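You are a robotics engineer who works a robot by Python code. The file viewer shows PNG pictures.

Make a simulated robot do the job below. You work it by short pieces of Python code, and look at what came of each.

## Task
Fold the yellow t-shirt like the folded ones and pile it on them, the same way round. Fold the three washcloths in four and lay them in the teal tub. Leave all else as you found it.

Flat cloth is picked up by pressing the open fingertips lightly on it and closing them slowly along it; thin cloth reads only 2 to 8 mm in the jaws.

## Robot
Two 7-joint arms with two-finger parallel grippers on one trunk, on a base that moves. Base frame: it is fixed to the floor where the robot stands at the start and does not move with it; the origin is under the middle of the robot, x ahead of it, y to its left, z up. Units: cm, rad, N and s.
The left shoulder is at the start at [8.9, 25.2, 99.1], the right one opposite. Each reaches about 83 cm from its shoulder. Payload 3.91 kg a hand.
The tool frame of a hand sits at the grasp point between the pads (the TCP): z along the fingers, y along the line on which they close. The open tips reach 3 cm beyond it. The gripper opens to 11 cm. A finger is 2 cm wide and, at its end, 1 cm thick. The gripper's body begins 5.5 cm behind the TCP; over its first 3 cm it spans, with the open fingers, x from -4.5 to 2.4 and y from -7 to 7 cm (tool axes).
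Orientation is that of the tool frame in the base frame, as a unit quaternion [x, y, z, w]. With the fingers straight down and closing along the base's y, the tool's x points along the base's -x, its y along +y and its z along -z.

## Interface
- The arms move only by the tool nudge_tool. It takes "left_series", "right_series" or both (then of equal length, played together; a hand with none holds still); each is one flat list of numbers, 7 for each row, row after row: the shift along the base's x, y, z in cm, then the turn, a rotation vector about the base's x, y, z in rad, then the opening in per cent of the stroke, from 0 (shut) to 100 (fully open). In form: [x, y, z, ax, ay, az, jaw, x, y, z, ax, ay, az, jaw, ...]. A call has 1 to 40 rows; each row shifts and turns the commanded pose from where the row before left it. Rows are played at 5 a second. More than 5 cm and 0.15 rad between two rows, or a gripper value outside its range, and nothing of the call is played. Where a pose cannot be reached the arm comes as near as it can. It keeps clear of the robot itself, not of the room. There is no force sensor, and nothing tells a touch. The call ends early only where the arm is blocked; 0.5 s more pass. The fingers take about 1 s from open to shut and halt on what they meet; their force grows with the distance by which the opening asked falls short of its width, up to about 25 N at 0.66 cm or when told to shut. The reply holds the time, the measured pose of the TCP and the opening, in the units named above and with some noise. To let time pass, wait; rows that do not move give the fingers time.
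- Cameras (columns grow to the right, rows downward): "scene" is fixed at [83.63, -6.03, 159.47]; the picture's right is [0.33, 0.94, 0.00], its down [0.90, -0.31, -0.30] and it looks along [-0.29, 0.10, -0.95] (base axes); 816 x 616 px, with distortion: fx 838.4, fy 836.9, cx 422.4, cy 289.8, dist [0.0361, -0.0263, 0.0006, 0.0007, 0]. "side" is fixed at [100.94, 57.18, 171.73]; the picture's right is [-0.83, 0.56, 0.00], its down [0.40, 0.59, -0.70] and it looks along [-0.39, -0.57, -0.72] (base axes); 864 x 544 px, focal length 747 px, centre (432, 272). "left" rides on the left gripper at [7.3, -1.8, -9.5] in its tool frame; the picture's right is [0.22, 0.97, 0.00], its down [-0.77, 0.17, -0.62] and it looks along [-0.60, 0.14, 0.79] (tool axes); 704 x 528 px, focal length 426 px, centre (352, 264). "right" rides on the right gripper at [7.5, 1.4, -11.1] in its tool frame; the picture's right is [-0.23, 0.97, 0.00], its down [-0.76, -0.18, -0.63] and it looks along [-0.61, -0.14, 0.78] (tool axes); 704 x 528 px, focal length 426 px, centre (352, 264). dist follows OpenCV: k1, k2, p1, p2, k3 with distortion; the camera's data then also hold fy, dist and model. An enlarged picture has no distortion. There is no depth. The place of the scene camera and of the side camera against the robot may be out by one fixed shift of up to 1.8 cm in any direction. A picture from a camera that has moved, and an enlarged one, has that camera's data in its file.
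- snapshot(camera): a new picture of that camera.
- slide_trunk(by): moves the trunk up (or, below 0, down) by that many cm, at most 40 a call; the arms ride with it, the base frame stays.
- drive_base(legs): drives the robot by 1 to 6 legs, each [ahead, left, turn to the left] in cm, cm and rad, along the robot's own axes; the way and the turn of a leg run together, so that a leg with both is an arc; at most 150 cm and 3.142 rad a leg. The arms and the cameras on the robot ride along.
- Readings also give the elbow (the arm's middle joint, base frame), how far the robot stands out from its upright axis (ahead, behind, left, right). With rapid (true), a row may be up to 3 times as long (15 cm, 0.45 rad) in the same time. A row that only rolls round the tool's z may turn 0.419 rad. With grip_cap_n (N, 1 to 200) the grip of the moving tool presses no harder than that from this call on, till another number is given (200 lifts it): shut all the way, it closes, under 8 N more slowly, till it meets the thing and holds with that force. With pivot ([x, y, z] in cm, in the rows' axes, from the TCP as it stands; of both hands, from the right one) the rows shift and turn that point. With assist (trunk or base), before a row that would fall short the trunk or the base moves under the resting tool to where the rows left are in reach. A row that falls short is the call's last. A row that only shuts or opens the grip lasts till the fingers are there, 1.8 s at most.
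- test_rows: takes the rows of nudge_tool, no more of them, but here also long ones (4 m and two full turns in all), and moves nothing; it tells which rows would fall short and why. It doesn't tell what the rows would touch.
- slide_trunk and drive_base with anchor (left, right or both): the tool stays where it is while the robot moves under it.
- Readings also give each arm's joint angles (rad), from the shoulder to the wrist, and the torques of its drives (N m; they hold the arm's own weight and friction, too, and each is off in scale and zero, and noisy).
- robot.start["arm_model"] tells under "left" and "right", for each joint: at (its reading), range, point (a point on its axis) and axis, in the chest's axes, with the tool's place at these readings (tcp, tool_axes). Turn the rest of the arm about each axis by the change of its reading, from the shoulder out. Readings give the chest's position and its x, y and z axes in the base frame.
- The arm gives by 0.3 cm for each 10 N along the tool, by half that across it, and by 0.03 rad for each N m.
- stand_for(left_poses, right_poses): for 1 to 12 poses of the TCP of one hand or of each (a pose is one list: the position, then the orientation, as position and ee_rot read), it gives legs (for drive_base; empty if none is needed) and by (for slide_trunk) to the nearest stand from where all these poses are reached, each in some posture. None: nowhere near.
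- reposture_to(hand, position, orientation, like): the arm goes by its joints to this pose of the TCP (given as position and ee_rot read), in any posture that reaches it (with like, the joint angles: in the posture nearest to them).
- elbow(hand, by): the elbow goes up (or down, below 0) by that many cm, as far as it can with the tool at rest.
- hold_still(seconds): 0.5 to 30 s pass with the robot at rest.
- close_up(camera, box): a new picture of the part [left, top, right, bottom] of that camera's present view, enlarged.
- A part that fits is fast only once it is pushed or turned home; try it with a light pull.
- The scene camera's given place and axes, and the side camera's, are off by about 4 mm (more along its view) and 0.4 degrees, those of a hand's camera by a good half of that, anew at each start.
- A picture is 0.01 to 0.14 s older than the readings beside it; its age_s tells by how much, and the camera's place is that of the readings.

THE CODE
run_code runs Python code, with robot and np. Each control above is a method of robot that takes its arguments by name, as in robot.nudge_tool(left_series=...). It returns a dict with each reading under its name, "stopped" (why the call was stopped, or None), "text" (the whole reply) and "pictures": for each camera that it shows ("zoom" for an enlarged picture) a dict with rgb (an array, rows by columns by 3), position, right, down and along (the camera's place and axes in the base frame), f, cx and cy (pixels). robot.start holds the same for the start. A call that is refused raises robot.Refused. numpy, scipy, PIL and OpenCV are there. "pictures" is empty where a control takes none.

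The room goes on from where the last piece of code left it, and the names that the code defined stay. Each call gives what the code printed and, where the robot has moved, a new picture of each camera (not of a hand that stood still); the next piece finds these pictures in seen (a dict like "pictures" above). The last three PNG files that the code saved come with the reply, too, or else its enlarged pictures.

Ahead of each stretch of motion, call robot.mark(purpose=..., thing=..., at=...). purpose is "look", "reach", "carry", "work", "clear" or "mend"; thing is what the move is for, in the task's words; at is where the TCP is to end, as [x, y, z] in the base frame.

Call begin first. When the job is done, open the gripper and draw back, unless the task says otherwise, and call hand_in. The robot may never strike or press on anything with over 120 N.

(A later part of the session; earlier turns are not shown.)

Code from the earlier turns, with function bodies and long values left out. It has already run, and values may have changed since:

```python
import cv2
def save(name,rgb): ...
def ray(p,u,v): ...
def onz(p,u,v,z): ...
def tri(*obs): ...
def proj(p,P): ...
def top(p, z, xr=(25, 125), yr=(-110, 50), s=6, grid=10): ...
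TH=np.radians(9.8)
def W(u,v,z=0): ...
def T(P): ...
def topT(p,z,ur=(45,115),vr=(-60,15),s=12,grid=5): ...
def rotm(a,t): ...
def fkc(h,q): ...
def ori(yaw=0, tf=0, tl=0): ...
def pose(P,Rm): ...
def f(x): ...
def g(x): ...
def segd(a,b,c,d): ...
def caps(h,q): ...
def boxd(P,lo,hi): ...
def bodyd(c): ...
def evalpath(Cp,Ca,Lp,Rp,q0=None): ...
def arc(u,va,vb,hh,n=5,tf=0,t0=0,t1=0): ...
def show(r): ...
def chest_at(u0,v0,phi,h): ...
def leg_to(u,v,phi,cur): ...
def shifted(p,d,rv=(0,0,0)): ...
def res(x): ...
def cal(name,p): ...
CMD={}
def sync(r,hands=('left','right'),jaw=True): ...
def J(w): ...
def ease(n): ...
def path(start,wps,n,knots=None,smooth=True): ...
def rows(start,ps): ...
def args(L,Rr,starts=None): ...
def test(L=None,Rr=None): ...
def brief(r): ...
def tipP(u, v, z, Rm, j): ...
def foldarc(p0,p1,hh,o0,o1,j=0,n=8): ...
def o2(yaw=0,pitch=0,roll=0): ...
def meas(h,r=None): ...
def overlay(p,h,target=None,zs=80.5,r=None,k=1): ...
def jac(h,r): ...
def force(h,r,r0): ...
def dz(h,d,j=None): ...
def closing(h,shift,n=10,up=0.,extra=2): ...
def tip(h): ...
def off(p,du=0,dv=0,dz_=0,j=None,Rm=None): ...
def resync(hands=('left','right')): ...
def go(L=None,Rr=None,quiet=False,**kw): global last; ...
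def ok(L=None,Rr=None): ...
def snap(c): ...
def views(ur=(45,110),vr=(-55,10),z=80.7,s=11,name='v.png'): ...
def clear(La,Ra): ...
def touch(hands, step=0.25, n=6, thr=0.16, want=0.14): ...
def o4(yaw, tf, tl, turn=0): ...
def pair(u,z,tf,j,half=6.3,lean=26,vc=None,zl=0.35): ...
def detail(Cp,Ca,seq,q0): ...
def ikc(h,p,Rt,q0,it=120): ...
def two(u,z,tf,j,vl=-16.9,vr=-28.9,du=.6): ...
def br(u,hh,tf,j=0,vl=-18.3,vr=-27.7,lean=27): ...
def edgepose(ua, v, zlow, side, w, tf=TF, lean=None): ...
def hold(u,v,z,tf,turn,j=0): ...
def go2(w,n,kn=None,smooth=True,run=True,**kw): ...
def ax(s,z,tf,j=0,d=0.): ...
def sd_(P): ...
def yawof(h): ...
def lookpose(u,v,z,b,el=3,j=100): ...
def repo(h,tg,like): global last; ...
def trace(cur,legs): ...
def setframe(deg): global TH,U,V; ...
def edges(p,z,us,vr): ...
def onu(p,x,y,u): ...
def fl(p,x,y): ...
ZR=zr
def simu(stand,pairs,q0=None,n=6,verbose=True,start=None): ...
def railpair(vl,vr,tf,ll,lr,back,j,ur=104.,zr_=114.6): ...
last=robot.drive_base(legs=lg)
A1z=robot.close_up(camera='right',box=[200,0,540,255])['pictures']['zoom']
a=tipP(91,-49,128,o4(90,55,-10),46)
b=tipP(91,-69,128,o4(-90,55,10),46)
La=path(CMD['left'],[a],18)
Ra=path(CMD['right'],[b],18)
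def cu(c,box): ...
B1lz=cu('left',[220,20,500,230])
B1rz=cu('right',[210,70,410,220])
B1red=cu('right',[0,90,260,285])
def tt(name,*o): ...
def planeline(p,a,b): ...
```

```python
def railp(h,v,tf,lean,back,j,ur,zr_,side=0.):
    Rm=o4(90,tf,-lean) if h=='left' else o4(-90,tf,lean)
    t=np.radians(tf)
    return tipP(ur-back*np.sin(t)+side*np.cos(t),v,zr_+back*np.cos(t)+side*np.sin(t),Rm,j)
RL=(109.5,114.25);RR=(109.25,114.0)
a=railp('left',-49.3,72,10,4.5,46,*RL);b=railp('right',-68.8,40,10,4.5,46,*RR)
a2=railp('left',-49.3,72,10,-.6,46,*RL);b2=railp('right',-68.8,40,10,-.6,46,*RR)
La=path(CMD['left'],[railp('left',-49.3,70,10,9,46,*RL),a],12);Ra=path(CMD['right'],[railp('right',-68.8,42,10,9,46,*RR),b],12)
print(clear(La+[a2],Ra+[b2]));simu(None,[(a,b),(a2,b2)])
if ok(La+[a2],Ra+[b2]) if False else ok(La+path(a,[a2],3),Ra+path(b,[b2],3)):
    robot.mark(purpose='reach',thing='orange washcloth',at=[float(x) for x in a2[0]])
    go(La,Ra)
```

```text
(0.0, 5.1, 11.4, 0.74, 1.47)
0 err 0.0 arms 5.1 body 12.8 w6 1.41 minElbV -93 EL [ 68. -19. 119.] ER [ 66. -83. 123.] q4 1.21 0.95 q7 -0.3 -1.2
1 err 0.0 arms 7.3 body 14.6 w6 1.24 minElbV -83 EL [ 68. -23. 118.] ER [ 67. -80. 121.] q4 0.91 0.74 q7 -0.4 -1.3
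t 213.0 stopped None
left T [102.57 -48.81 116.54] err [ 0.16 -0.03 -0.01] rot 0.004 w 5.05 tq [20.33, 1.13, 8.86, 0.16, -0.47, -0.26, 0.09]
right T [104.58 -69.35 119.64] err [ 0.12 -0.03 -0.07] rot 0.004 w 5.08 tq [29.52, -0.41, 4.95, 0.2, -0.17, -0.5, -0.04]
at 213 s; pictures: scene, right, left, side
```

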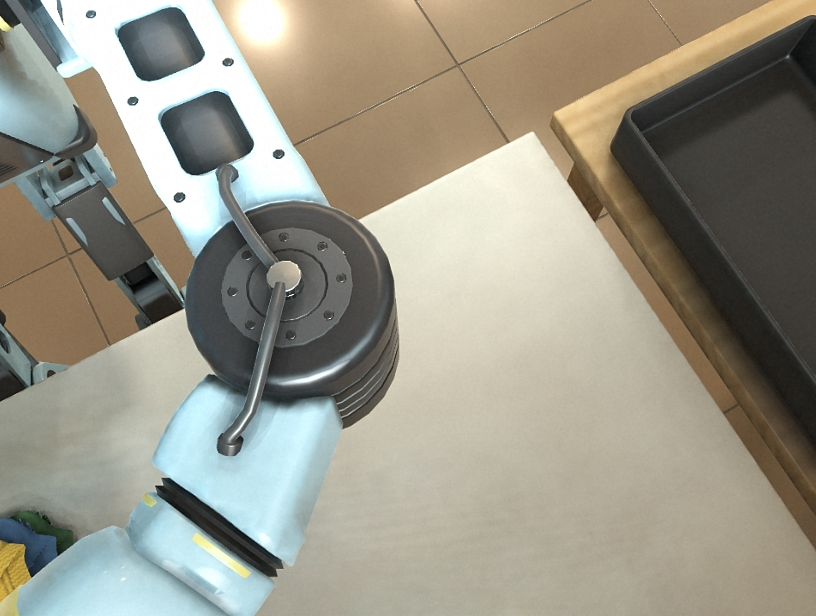

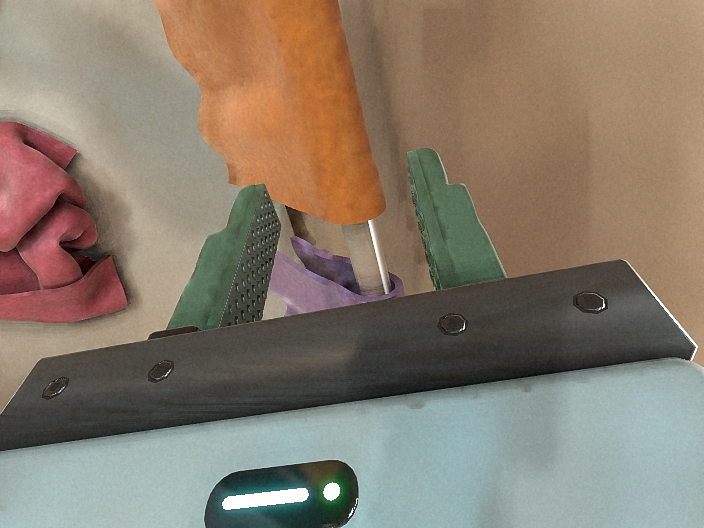

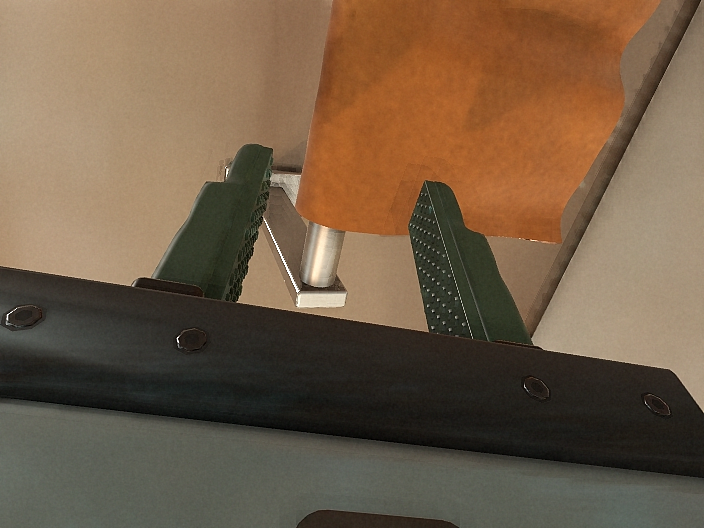

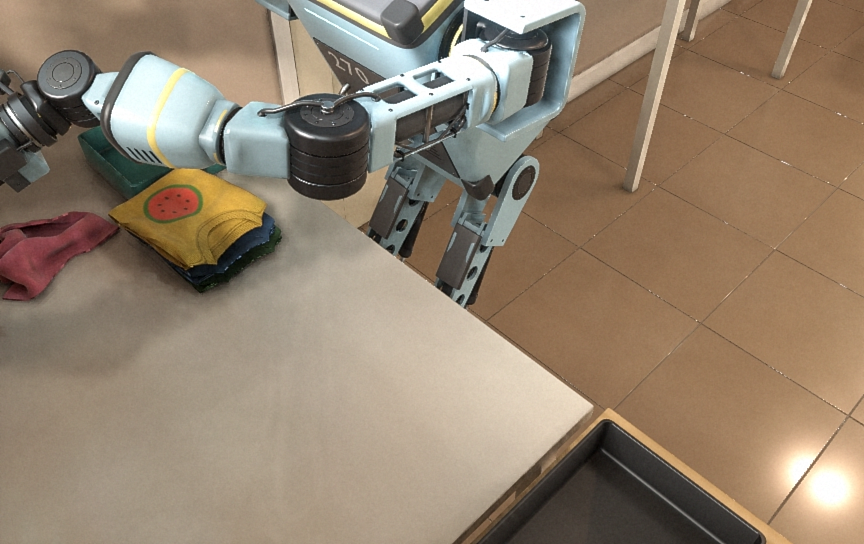

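```python
B2l=seen['left'];B2r=seen['right']
B2lz=cu('left',[210,110,490,320]);B2rz=cu('right',[200,110,480,320])
def ovrail(p,h,ur,zr_,r=.93):
    im=np.ascontiguousarray(p['rgb'].copy());P,Rm,w=meas(h)
    o=T(p['position']);d=np.array([ur-o[0],zr_-o[2]]);d/=np.linalg.norm(d);n=np.array([-d[1],d[0]])
    vs=np.linspace(-42.5,-103,30)
    for s in(-1,0,1):
        q=np.array([W(ur+s*r*n[0],v,zr_+s*r*n[1]) for v in vs]);cv2.polylines(im,[np.round(proj(p,q)).astype(np.int32)],False,(0,255,0) if s else (0,120,0),1)
    for sg in(-1,1):
        q=np.array([P+Rm@[a,sg*(w/2+b),c] for a,b,c in[(-.7,0,3),(.7,0,3),(.7,1,3),(-.7,1,3)]]);cv2.polylines(im,[np.round(proj(p,q)).astype(np.int32)],True,(255,0,0),1)
    return im
save('a.png',ovrail(B2lz,'left',*RL));save('b.png',ovrail(B2rz,'right',*RR))
```

```text
at 213 s; pictures: a.png, b.png
```

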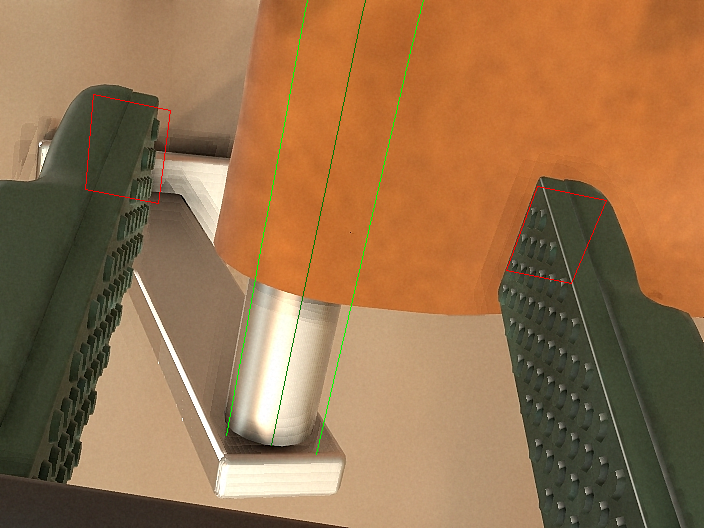

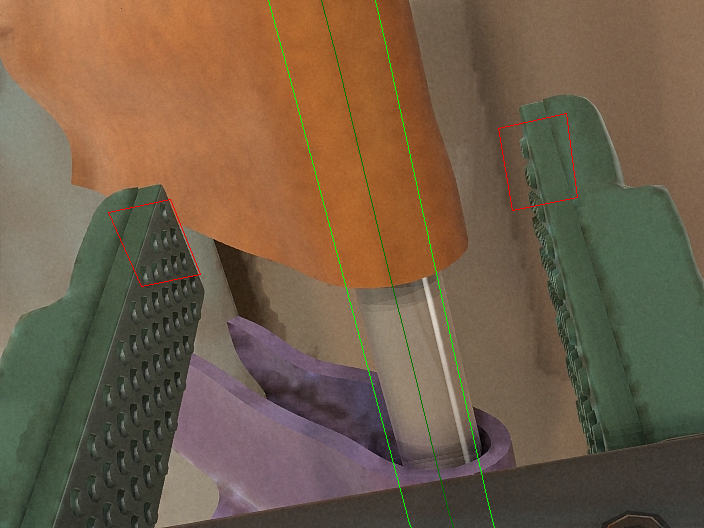

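```python
a2=railp('left',-49.3,72,10,-.55,43,*RL,side=.08);b2=railp('right',-68.8,40,10,-.55,43,*RR)
La=path(CMD['left'],[a2],7);Ra=path(CMD['right'],[b2],7)
if ok(La,Ra):
    go(La,Ra);rf=last
    sh=lambda p:[(p[0],p[1],j) for j in(36,29,22,12,0,0,0)]
    go(sh(a2),sh(b2),grip_cap_n=6)
    for h in('left','right'):print(h,force(h,last,rf).round(1))
```

```text
t 214.9 stopped None
left T [107.35 -48.8  115.02] err [ 0.11 -0.03 -0.05] rot 0.005 w 4.8 tq [21.27, 1.16, 7.18, 0.38, -0.27, -0.44, 0.08]
right T [107.78 -69.32 115.78] err [ 0.08  0.   -0.06] rot 0.004 w 4.74 tq [31.5, 0.42, 4.01, 1.22, -0.07, -0.46, 0.05]
t 218.7 stopped None
left T [107.31 -48.79 114.98] err [ 0.07 -0.01 -0.09] rot 0.008 w 2.45 tq [25.97, 0.77, 9.55, -0.42, -1.12, -0.82, 0.02]
right T [107.75 -69.32 115.72] err [ 0.05 -0.   -0.12] rot 0.004 w 2.42 tq [34.68, 0.63, 4.89, 0.69, -0.49, -1.15, 0.01]
left [-5.8  2.6 -6.6]
right [-3.4  0.6 -4.2]
at 219 s; pictures: scene, right, left, side
```

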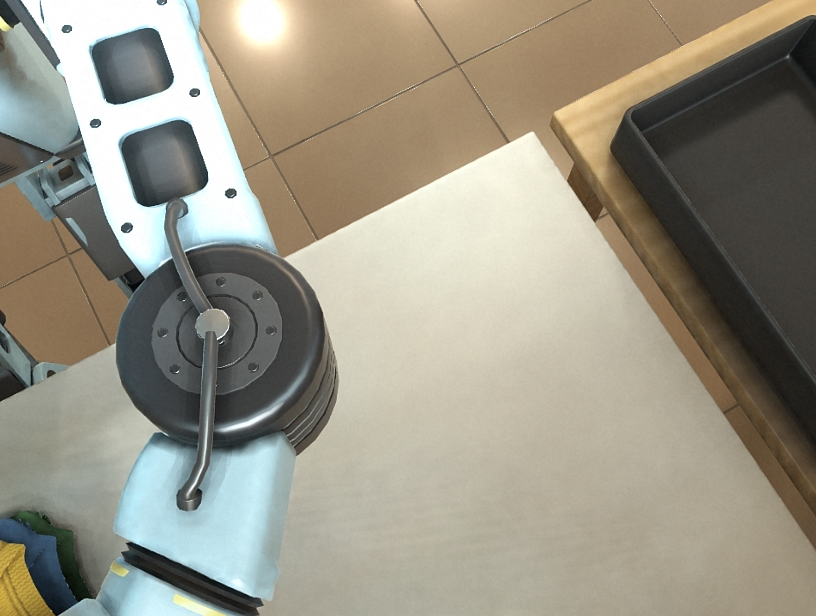

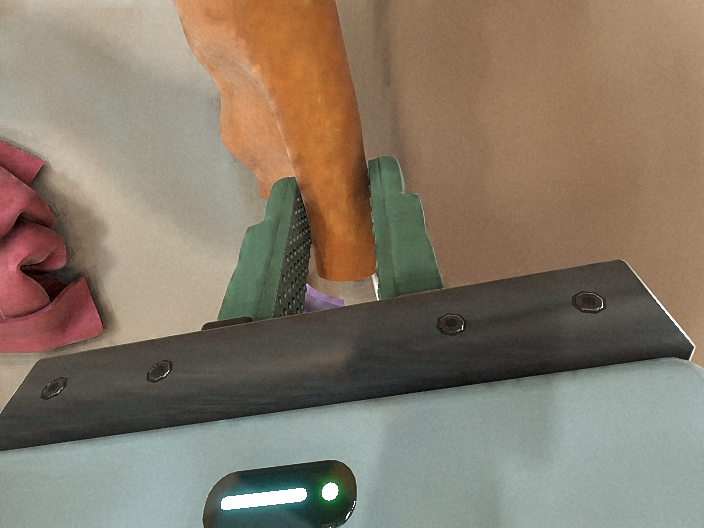

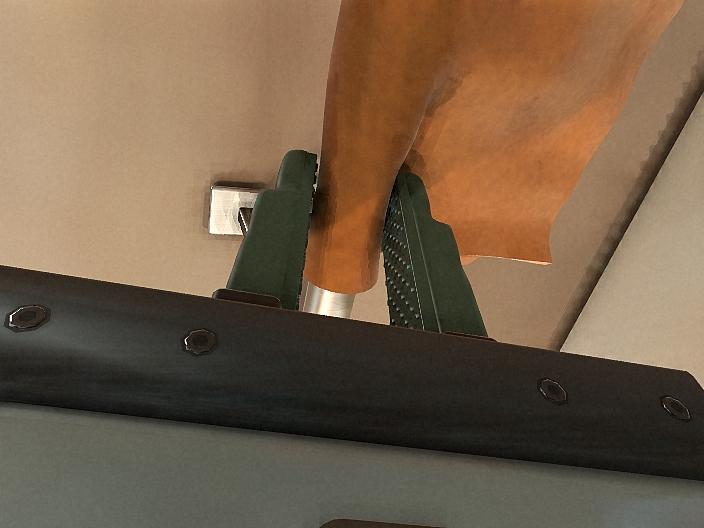

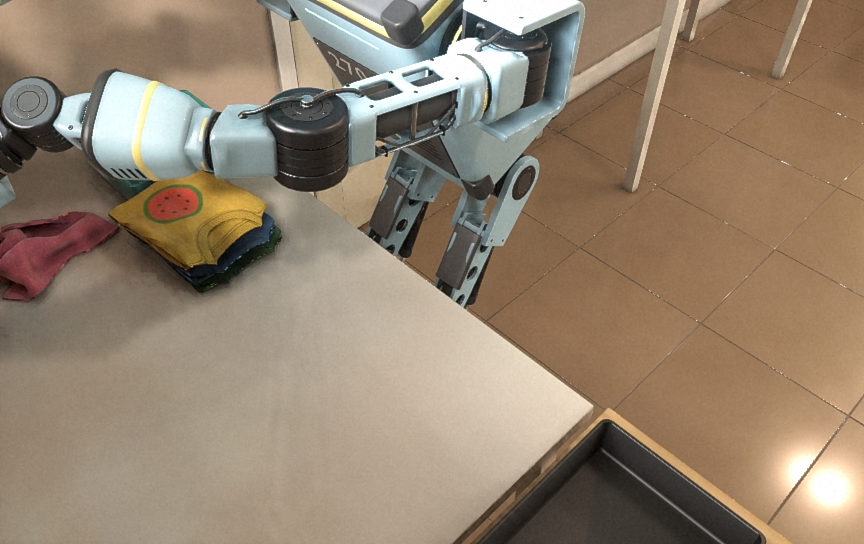

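```python
a3=railp('left',-49.3,72,10,2.0,0,*RL,side=.08);b3=railp('right',-68.8,40,10,2.0,0,*RR)
La=path(CMD['left'],[a3],15,smooth=False)+[a3]*2;Ra=path(CMD['right'],[b3],15,smooth=False)+[b3]*2
robot.mark(purpose='work',thing='orange washcloth',at=[float(x) for x in a3[0]])
if ok(La,Ra):go(La,Ra,grip_cap_n=6)
```

```text
t 222.3 stopped None
left T [104.93 -48.82 115.84] err [ 0.12 -0.04 -0.02] rot 0.003 w 1.21 tq [20.36, 0.38, 8.17, 0.17, -0.35, -0.3, 0.07]
right T [106.16 -69.33 117.69] err [ 0.09 -0.01 -0.11] rot 0.002 w 0.9 tq [30.81, -0.23, 4.77, 0.55, -0.06, -0.48, 0.01]
at 222 s; pictures: scene, right, left, side
```

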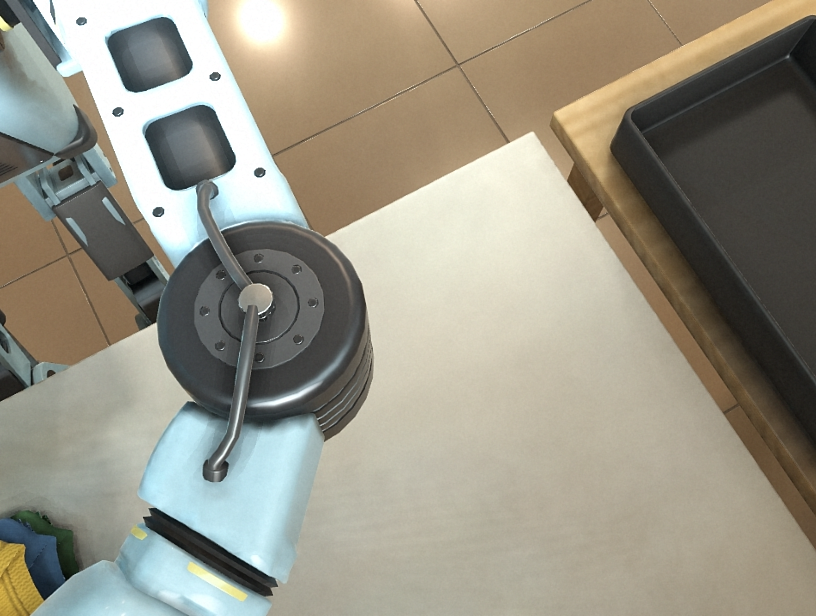

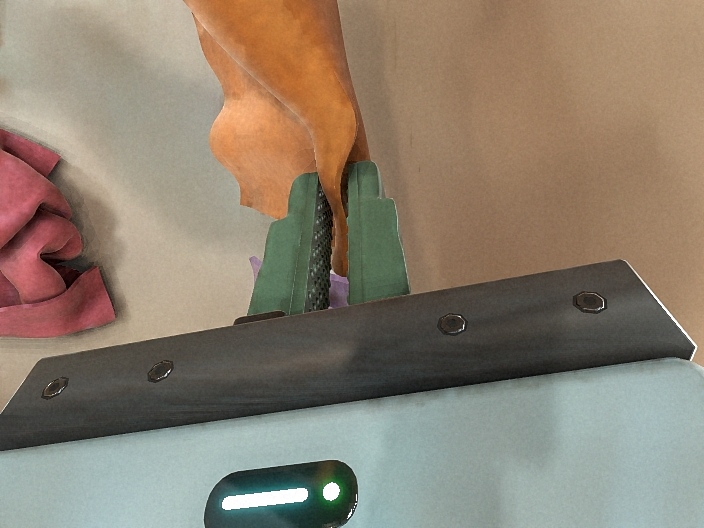

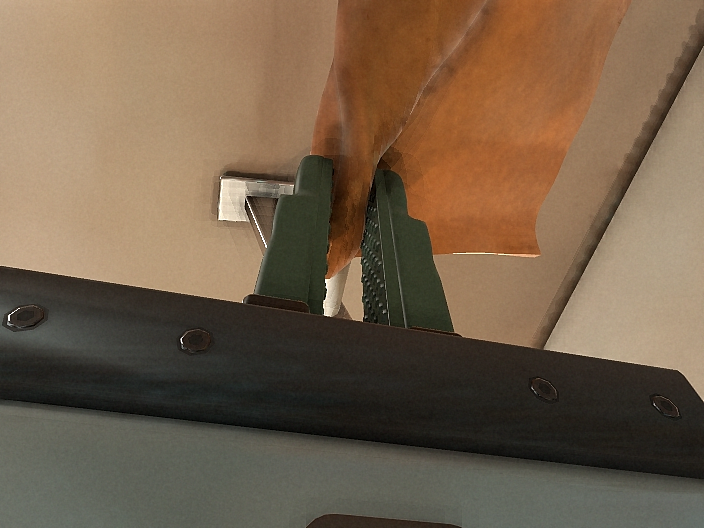

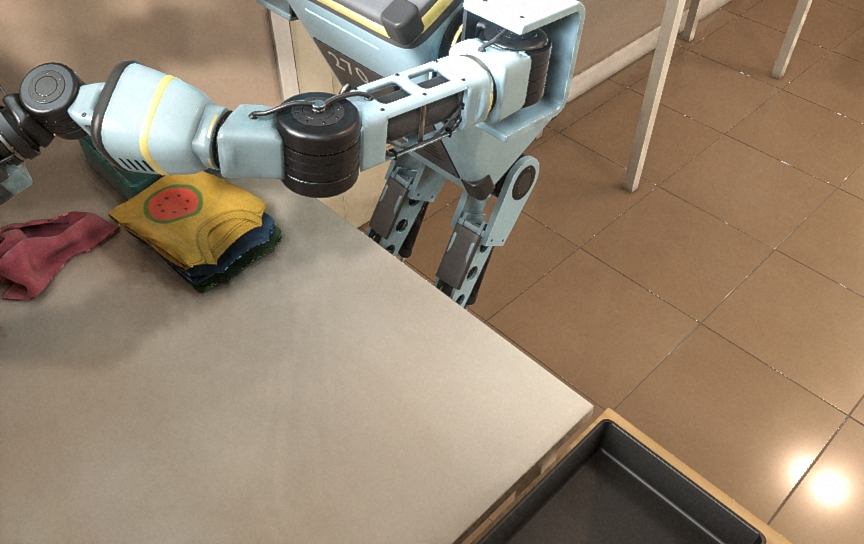

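```python
a4=railp('left',-49.3,70,10,2.5,0,*RL,side=.15);b4=railp('right',-68.8,40,10,2.5,0,*RR)
La=path(CMD['left'],[a4],4,smooth=False)+[a4];Ra=path(CMD['right'],[b4],4,smooth=False)+[b4]
if ok(La,Ra):go(La,Ra,grip_cap_n=200)
```

```text
t 224.0 stopped None
left T [104.56 -48.83 116.25] err [ 0.14 -0.05 -0.01] rot 0.004 w 0.78 tq [20.73, 1.21, 8.28, 0.17, -0.45, -0.34, 0.1]
right T [105.83 -69.37 118.12] err [ 0.08 -0.05 -0.06] rot 0.001 w 0.53 tq [30.54, -0.32, 4.67, 0.6, -0.1, -0.48, 0.02]
at 224 s; pictures: scene, right, left, side
```

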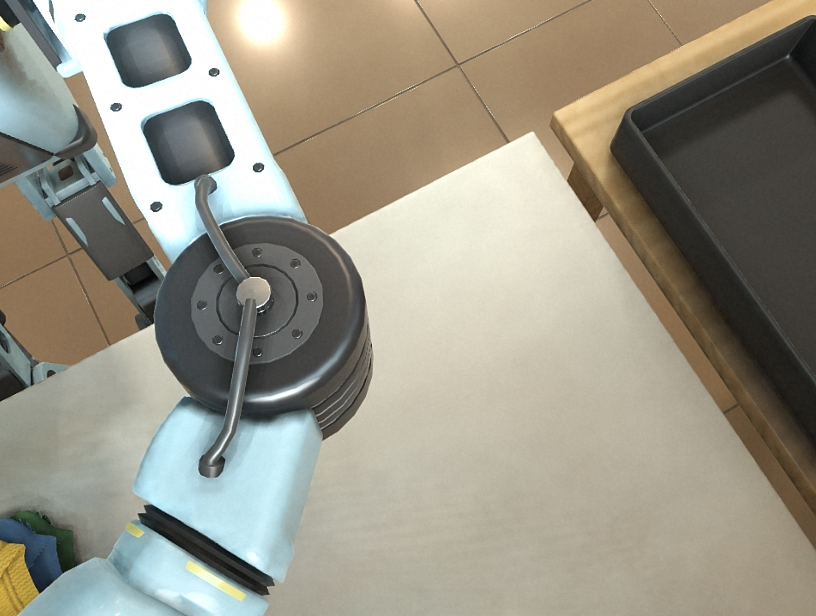

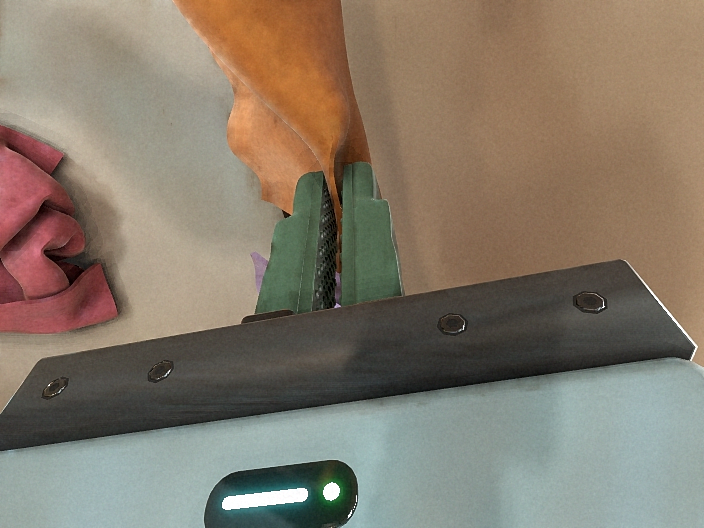

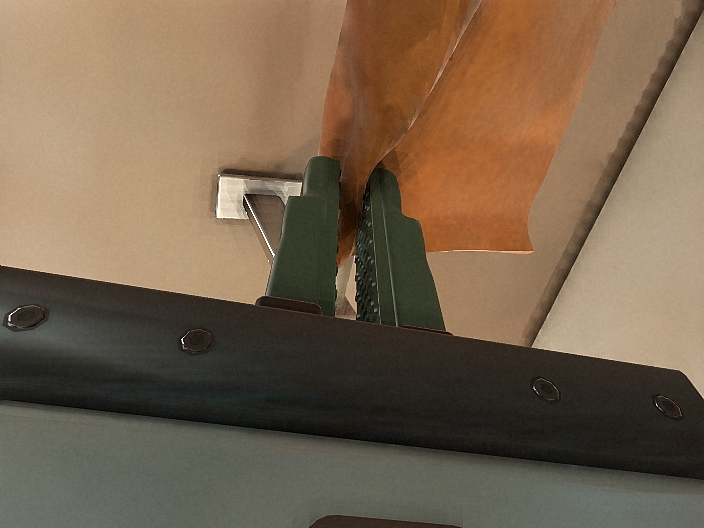

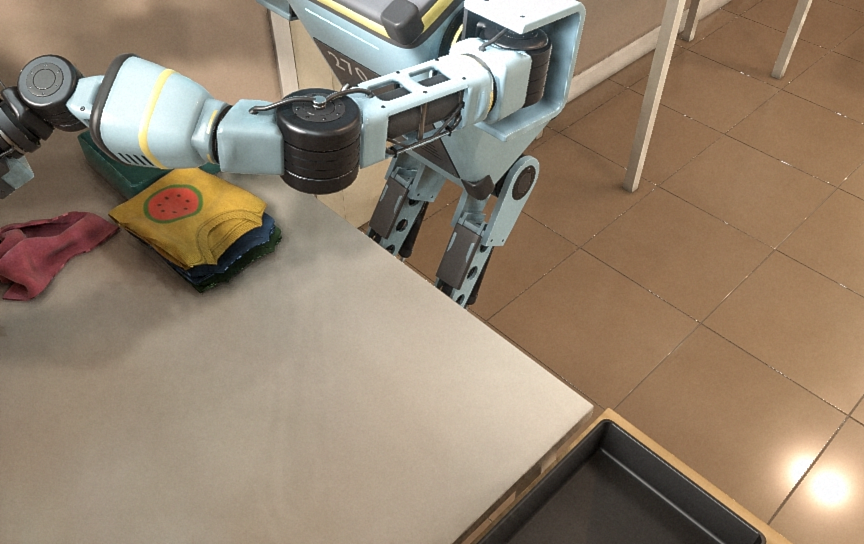

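```python
def pairT(u,vc,z,tf,half=9.85,lean=10,j=0,dzl=.25,tfr=None):
    return tipP(u,vc+half,z+dzl,o4(90,tf,-lean),j),tipP(u,vc-half,z-.1,o4(-90,tf if tfr is None else tfr,lean),j)
w=[pairT(105.5,-59,121,60,half=9.8,tfr=42),pairT(102,-58.5,126.5,52,tfr=46),pairT(95,-57,126,47),pairT(89,-55,118,40)]
La=path(CMD['left'],[x[0] for x in w],22);Ra=path(CMD['right'],[x[1] for x in w],22)
print(clear(La,Ra));simu(None,w)
print([round(float(np.linalg.norm(l[0]+3*l[1][:,2]-r[0]-3*r[1][:,2])),1) for l,r in zip(La,Ra)])
kn=[0,.2,.42,.68,1]
robot.mark(purpose='carry',thing='orange washcloth',at=[float(x) for x in w[-1][0][0]])
go2(w,22,kn)
```

```text
(0.0, 4.4, 11.7, 0.84, 1.54)
0 err 0.0 arms 5.7 body 14.0 w6 1.29 minElbV -84 EL [ 67. -23. 124.] ER [ 65. -84. 124.] q4 0.94 0.98 q7 -0.6 -1.1
1 err 0.0 arms 4.9 body 11.7 w6 1.34 minElbV -86 EL [ 66. -24. 128.] ER [ 64. -86. 126.] q4 0.86 1.15 q7 -0.7 -1.0
2 err 0.0 arms 4.8 body 12.0 w6 1.45 minElbV -90 EL [ 66. -19. 128.] ER [ 61. -90. 125.] q4 1.22 1.54 q7 -0.6 -0.8
3 err 0.0 arms 4.8 body 13.4 w6 1.54 minElbV -93 EL [ 67. -14. 124.] ER [ 60. -93. 122.] q4 1.59 1.83 q7 -0.4 -0.6
[19.5, 19.5, 19.5, 19.6, 19.6, 19.6, 19.6, 19.6, 19.6, 19.5, 19.4, 19.3, 19.3, 19.4, 19.5, 19.5, 19.5, 19.6, 19.6, 19.6, 19.7, 19.7]
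t 229.5 stopped None
left T [ 87.19 -44.67 120.48] err [ 0.09 -0.04 -0.03] rot 0.008 w 0.74 tq [17.6, 0.64, 9.05, -1.15, -0.17, -0.25, 0.03]
right T [ 87.13 -65.41 120.1 ] err [ 0.03 -0.04 -0.06] rot 0.005 w 0.53 tq [22.52, -1.18, 6.79, -1.95, -0.39, -0.28, -0.02]
at 230 s; pictures: scene, right, left, side
```

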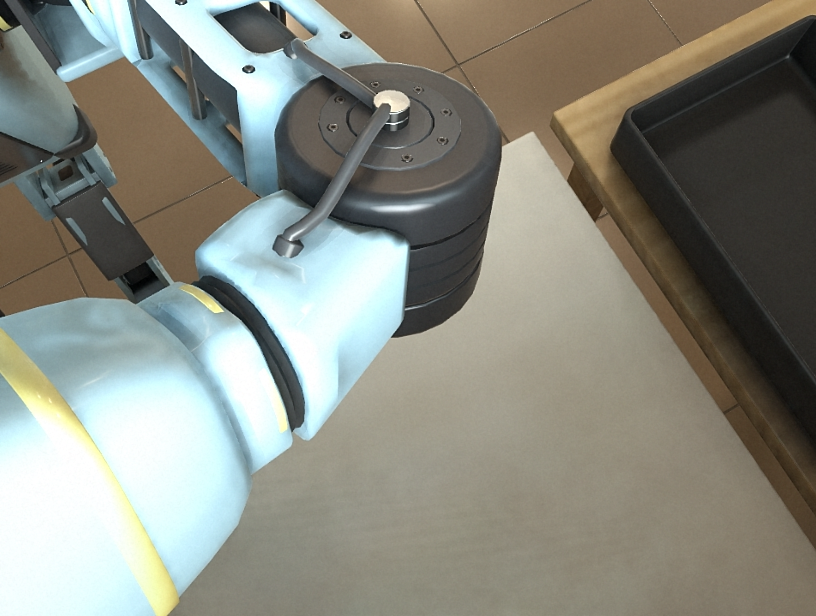

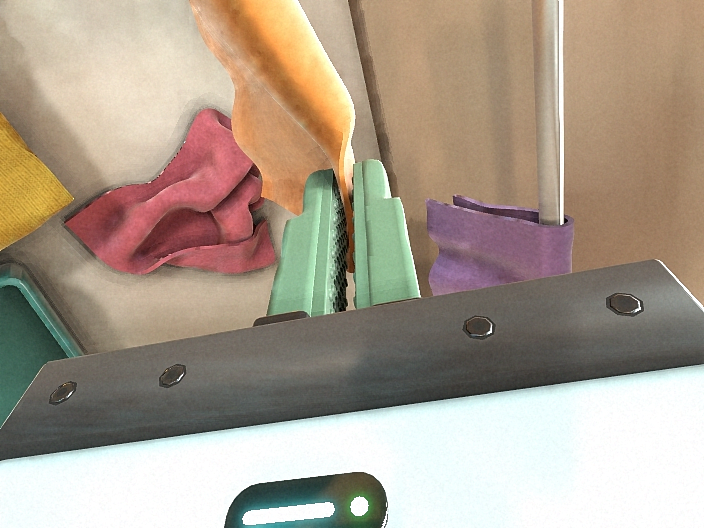

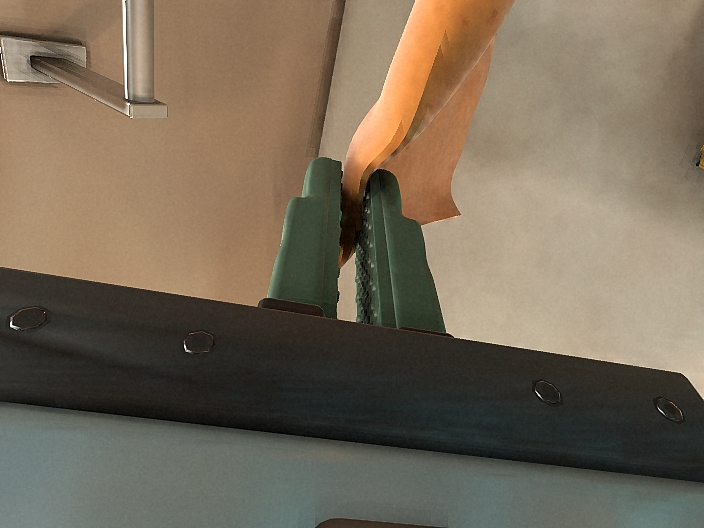

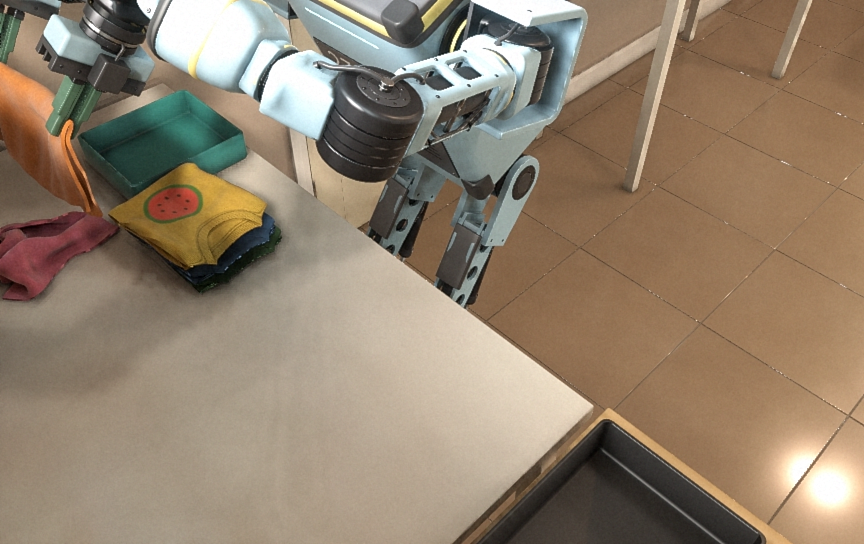

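```python
C1r=seen['right'];C1red=cu('right',[50,95,310,290]);C1pur=cu('right',[410,160,600,302])
save('a.png',C1red['rgb']);save('b.png',C1pur['rgb'])
robot.mark(purpose='carry',thing='orange washcloth',at=[float(x) for x in W(87,-19,120)])
last=robot.drive_base(legs=[leg_to(29.5,-20,0,last['robot x, y, heading'])]);resync()
c=last['robot x, y, heading'];print(T([c[0],c[1],0]),np.degrees(c[2]-TH),last.get('cut short'),tip('left'),tip('right'),CMD['left'][2],CMD['right'][2])
sz=cu('side',[0,120,300,345]);save('c.png',sz['rgb'])
```

```text
[ 29.55 -19.96   0.  ] -0.23160482131525262 None [ 89.17 -20.53 118.23] [ 88.86 -40.18 117.84] 0.0 0.0
at 233 s; pictures: scene, right, left, side, a.png, b.png, c.png
```

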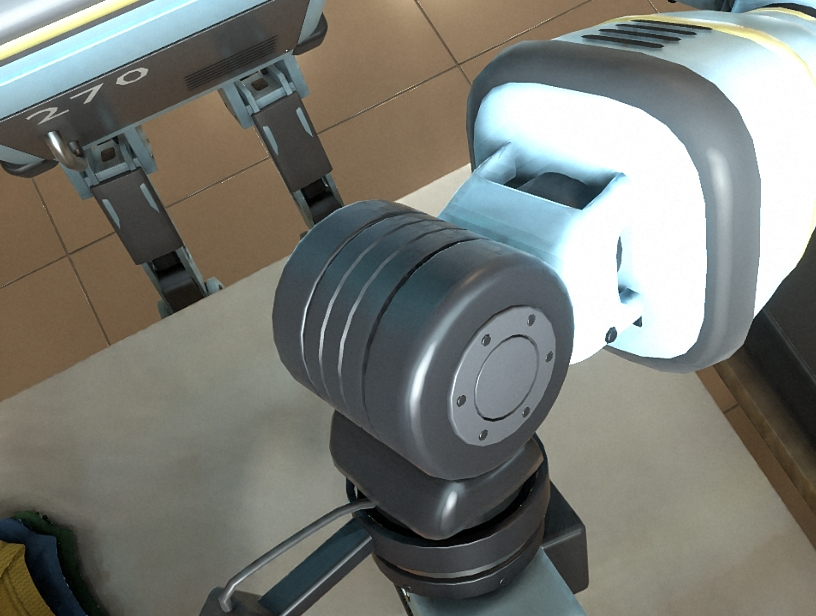

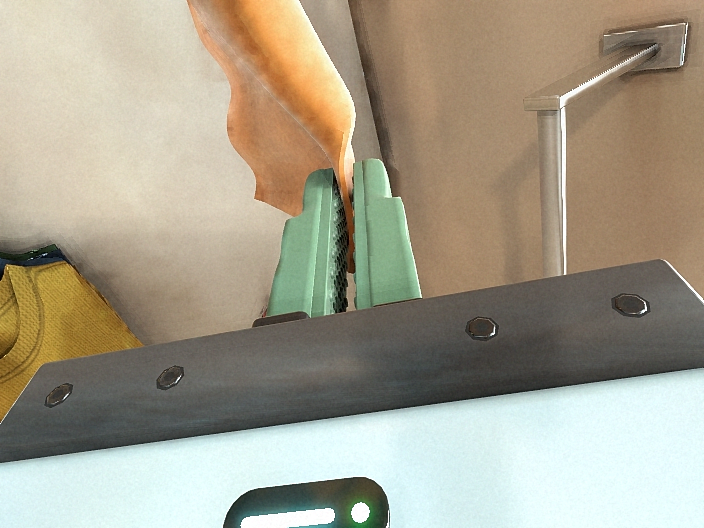

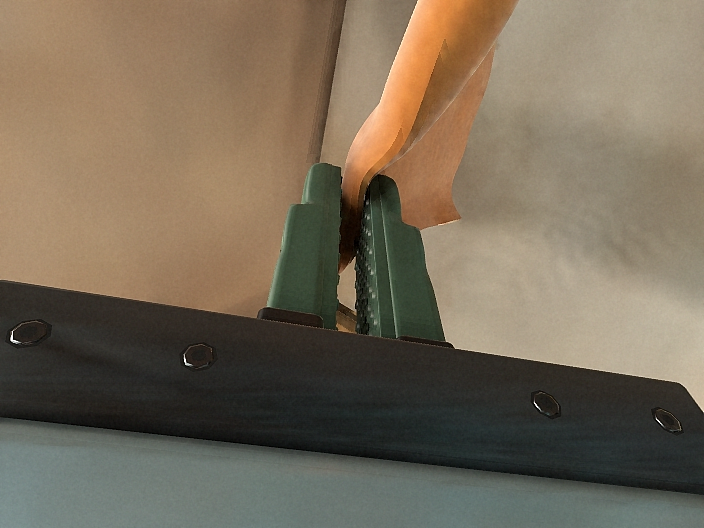

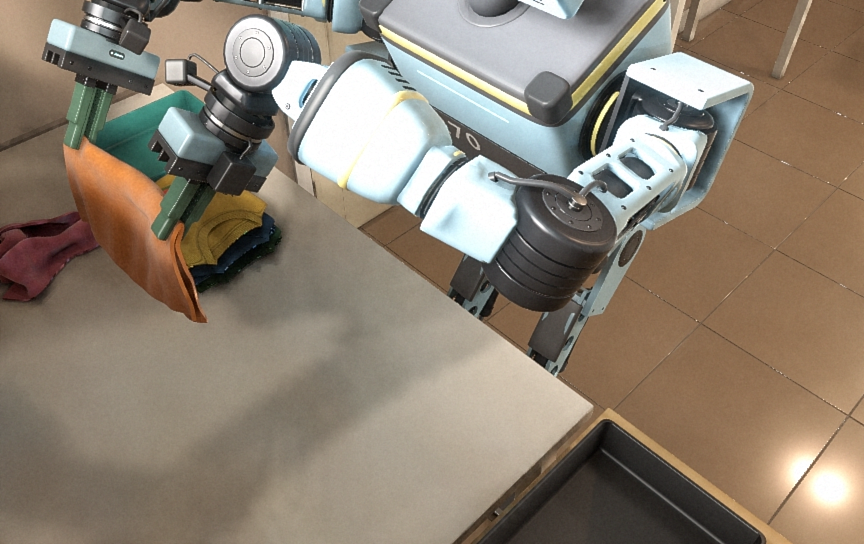

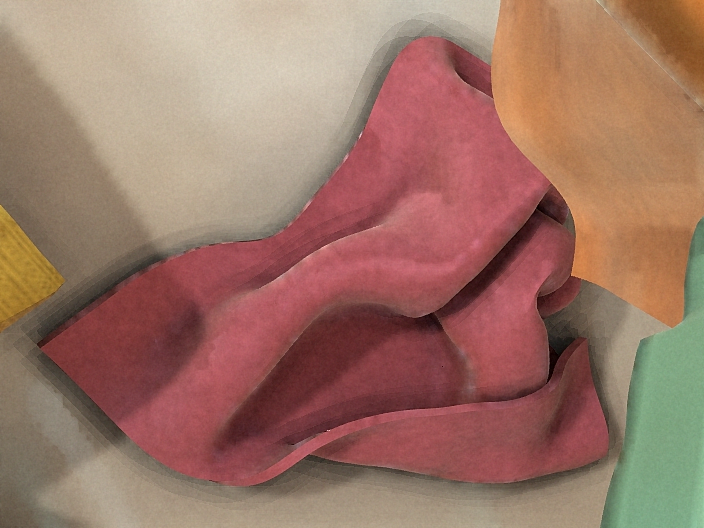

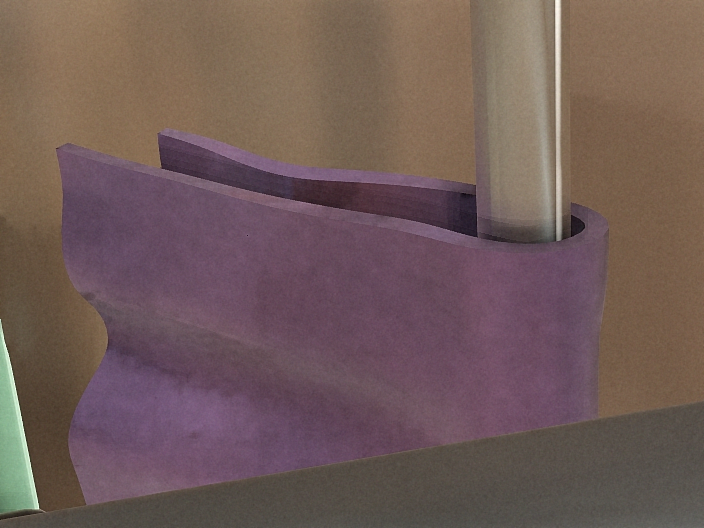

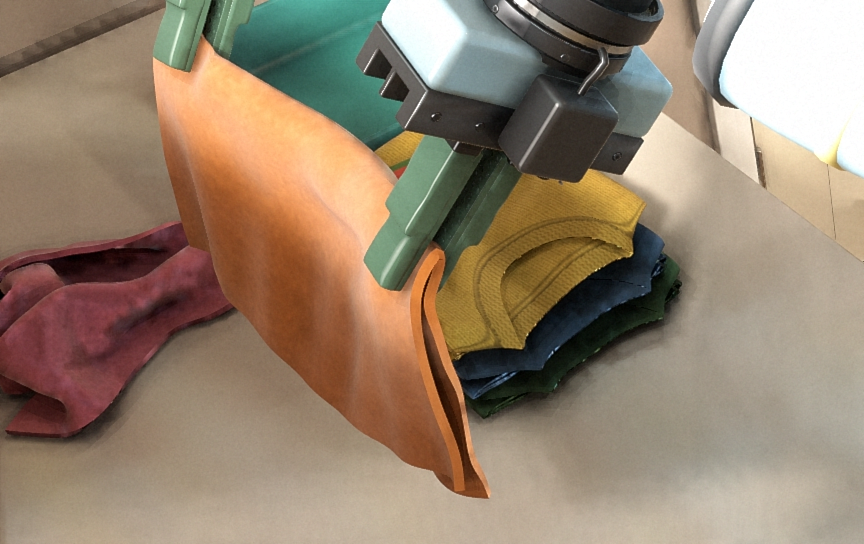

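```python
w=[pairT(92,-25,100,36),pairT(90,-24,92.3,34),pairT(81.5,-24,85.5,36),pairT(74,-24,81.75,38)]
kn=[0,.36,.52,.77,1]
La=path(CMD['left'],[x[0] for x in w],28,kn);Ra=path(CMD['right'],[x[1] for x in w],28,kn)
print(clear(La,Ra));simu(None,w+[pairT(70,-24,83,38),pairT(70,-24,92,20)])
robot.mark(purpose='work',thing='orange washcloth',at=[float(x) for x in w[-1][0][0]])
if clear(La,Ra)[0]<.2:go2(w,28,kn)
```

```text
(0.0, 4.7, 13.9, 1.59, 1.53)
0 err 0.0 arms 4.7 body 16.1 w6 1.50 minElbV -67 EL [ 67.  17. 115.] ER [ 63. -64. 115.] q4 1.7 1.8 q7 -0.3 -0.5
1 err 0.0 arms 4.8 body 19.2 w6 1.30 minElbV -65 EL [ 66.  18. 111.] ER [ 62. -64. 111.] q4 1.76 1.84 q7 -0.3 -0.4
2 err 0.0 arms 4.8 body 17.7 w6 1.30 minElbV -67 EL [ 64.  20. 106.] ER [ 59. -67. 107.] q4 2.04 2.12 q7 -0.0 -0.1
3 err 0.0 arms 4.8 body 13.9 w6 1.43 minElbV -68 EL [ 62.  20. 103.] ER [ 57. -68. 104.] q4 2.22 2.31 q7 0.2 0.0
4 err 0.1 arms 4.8 body 9.7 w6 1.56 minElbV -68 EL [ 62.  20. 102.] ER [ 61. -66. 111.] q4 2.34 2.45 q7 0.2 0.4
5 err 0.0 arms 4.8 body 9.6 w6 1.59 minElbV -67 EL [ 64.  20. 108.] ER [ 60. -67. 120.] q4 2.31 2.41 q7 0.1 0.1
t 239.2 stopped None
left T [ 72.16 -13.45  84.35] err [-0.02  0.18  0.02] rot 0.003 w 0.53 tq [12.9, 0.57, 7.55, 4.09, -0.22, -0.15, 0.03]
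right T [ 72.22 -34.25  83.95] err [ 0.04  0.12 -0.03] rot 0.008 w 0.53 tq [16.22, 2.12, 5.05, 3.18, -0.7, -0.12, 0.01]
at 239 s; pictures: scene, right, left, side
```

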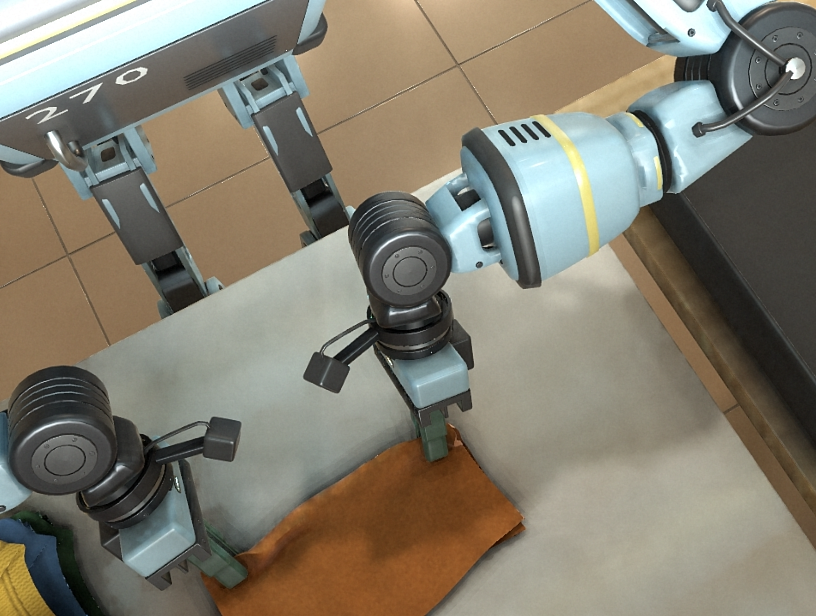

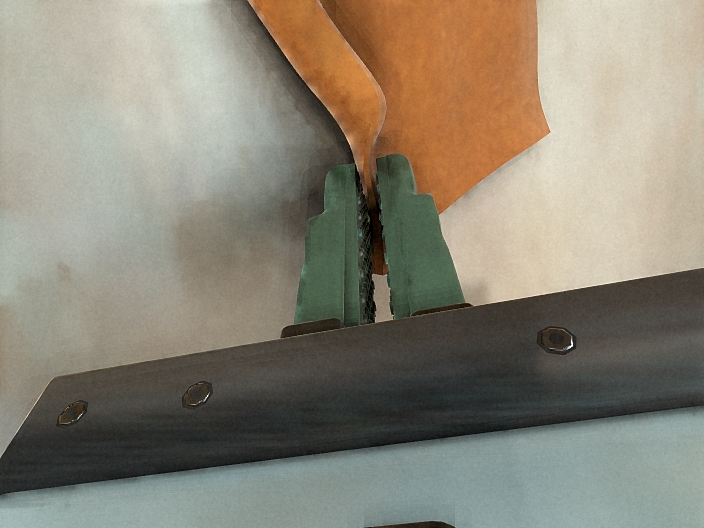

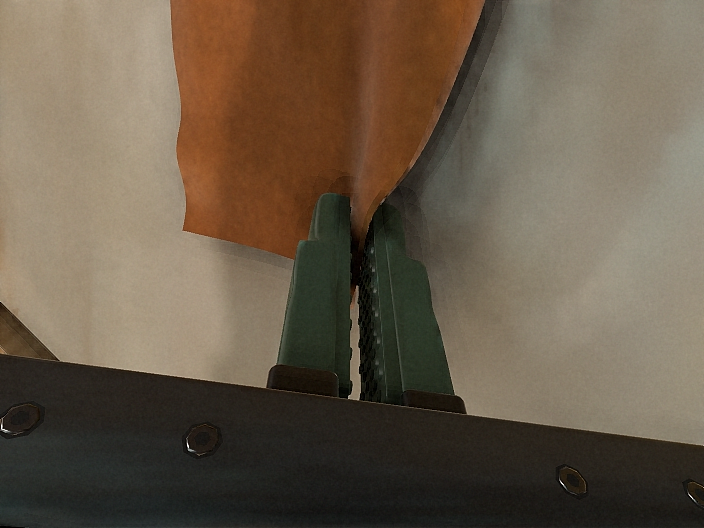

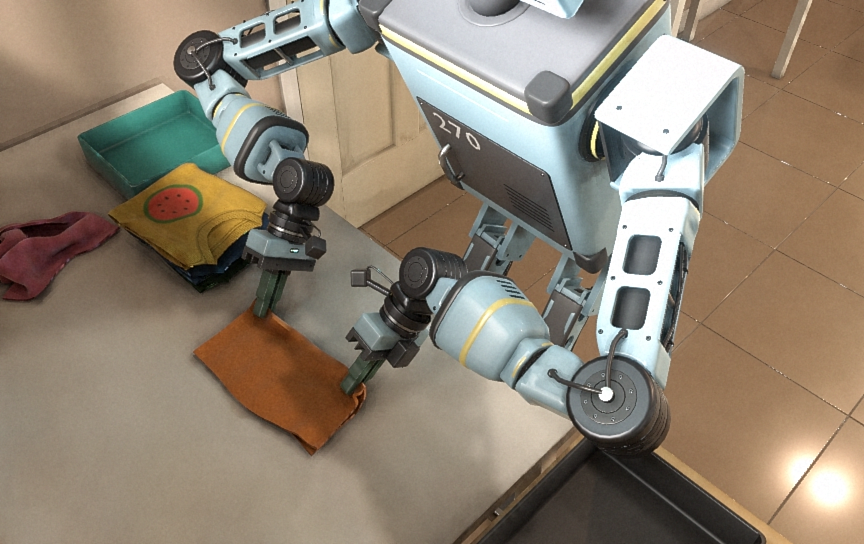

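```python
s1=cu('side',[170,290,410,470]);save('a.png',s1['rgb'])
def views2(ur,vr,z=81.,s=20,name='v.png'):
    out=[]
    for c in('scene','side'):
        p=cal(c,snap(c));q=proj(p,np.array([W(u,v,z) for u in ur for v in vr]))
        H,Wd=p['rgb'].shape[:2];x0,y0=np.maximum(q.min(0)-3,0);x1,y1=np.minimum(q.max(0)+3,[Wd,H])
        pz=cal(c,cu(c,[int(x0),int(y0),int(x1),int(y1)]));out.append(topT(pz,z,ur,vr,s))
    save(name,np.hstack(out))
views2((65,95),(-43,-6))
```

```text
at 239 s; pictures: a.png, v.png
```

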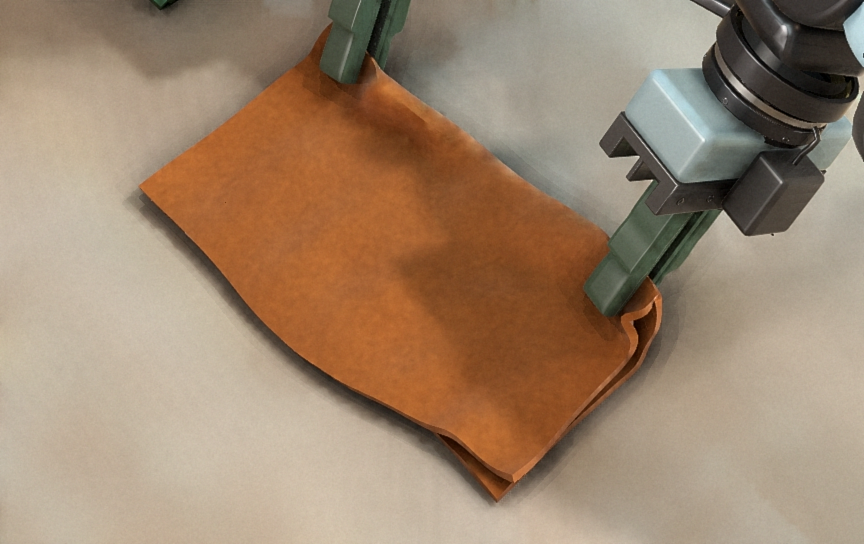

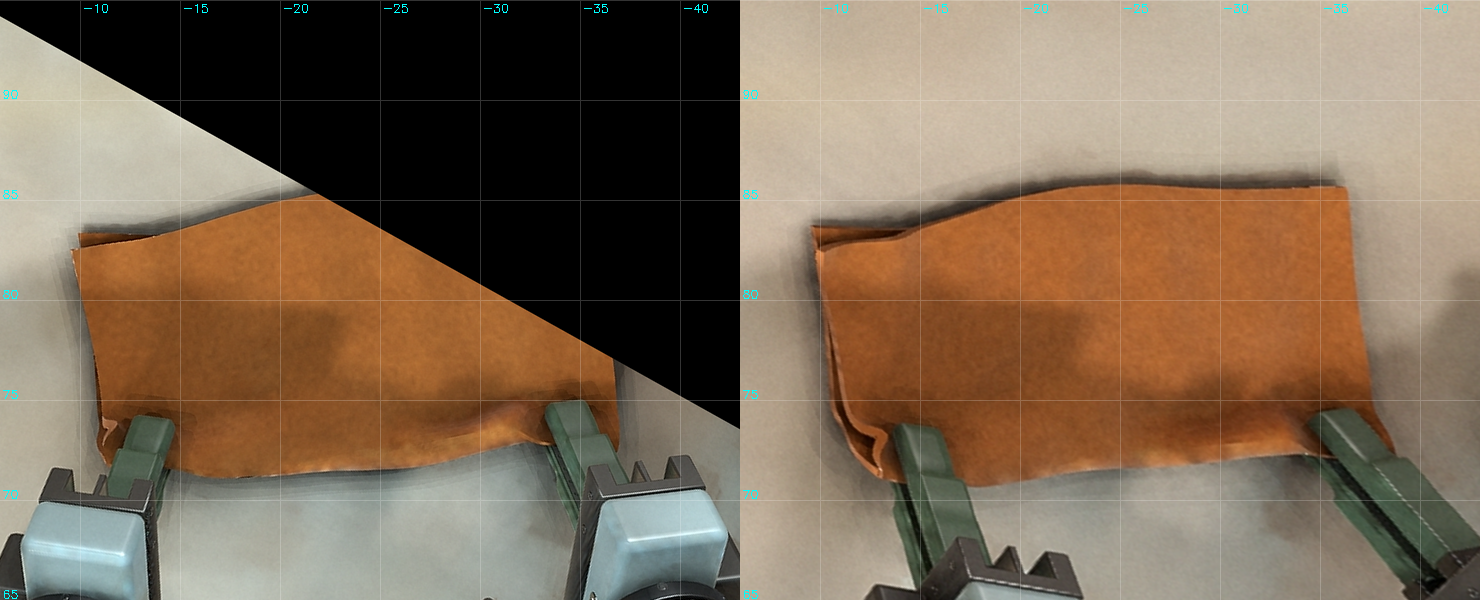

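```python
def release(h,tf,wid=2.8,back=4.5):
    p=CMD[h];t=np.radians(tf);up=W(np.cos(t),0,np.sin(t))*(wid-.5)/2
    a=(p[0]+up,p[1],J(wid));b=(a[0]+W(-back,0,.3),p[1],J(wid))
    return path(p,[a],4,smooth=False),a,b
l1,la,lb=release('left',38);r1,ra,rb=release('right',38)
lpark=tipP(74,-3,103,o4(90,30,-10),46);rhov=tipP(77,-24,91,o2(0,0,0),J(5))
kn=[0,.3,.55,1]
La=l1+path(la,[lb,off(lb,-.5,2,6),lpark],20,kn);Ra=r1+path(ra,[rb,(rb[0]+W(1,1.5,6),o4(-70,25,8),J(4)),rhov],20,kn)
print(clear(La,Ra))
if ok(La,Ra):
    robot.mark(purpose='clear',thing='orange washcloth',at=[float(x) for x in rhov[0]])
    go(La,Ra);views2((65,95),(-43,-6))
    save('a.png',overlay(snap('right'),'right',zs=81.1)[::-1,::-1])
```

```text
(0.6, 4.7, 6.4, 1.7, 1.71)
Traceback (most recent call last):
  File "code105", line 13, in <module>
    go(La,Ra);views2((65,95),(-43,-6))
    ~~^^^^^^^
  File "code28", line 7, in go
    last=robot.nudge_tool(**args(L,Rr),**kw)
Refused: row 16 steps farther than a row can; nothing moved
at 239 s; pictures: scene, side
```

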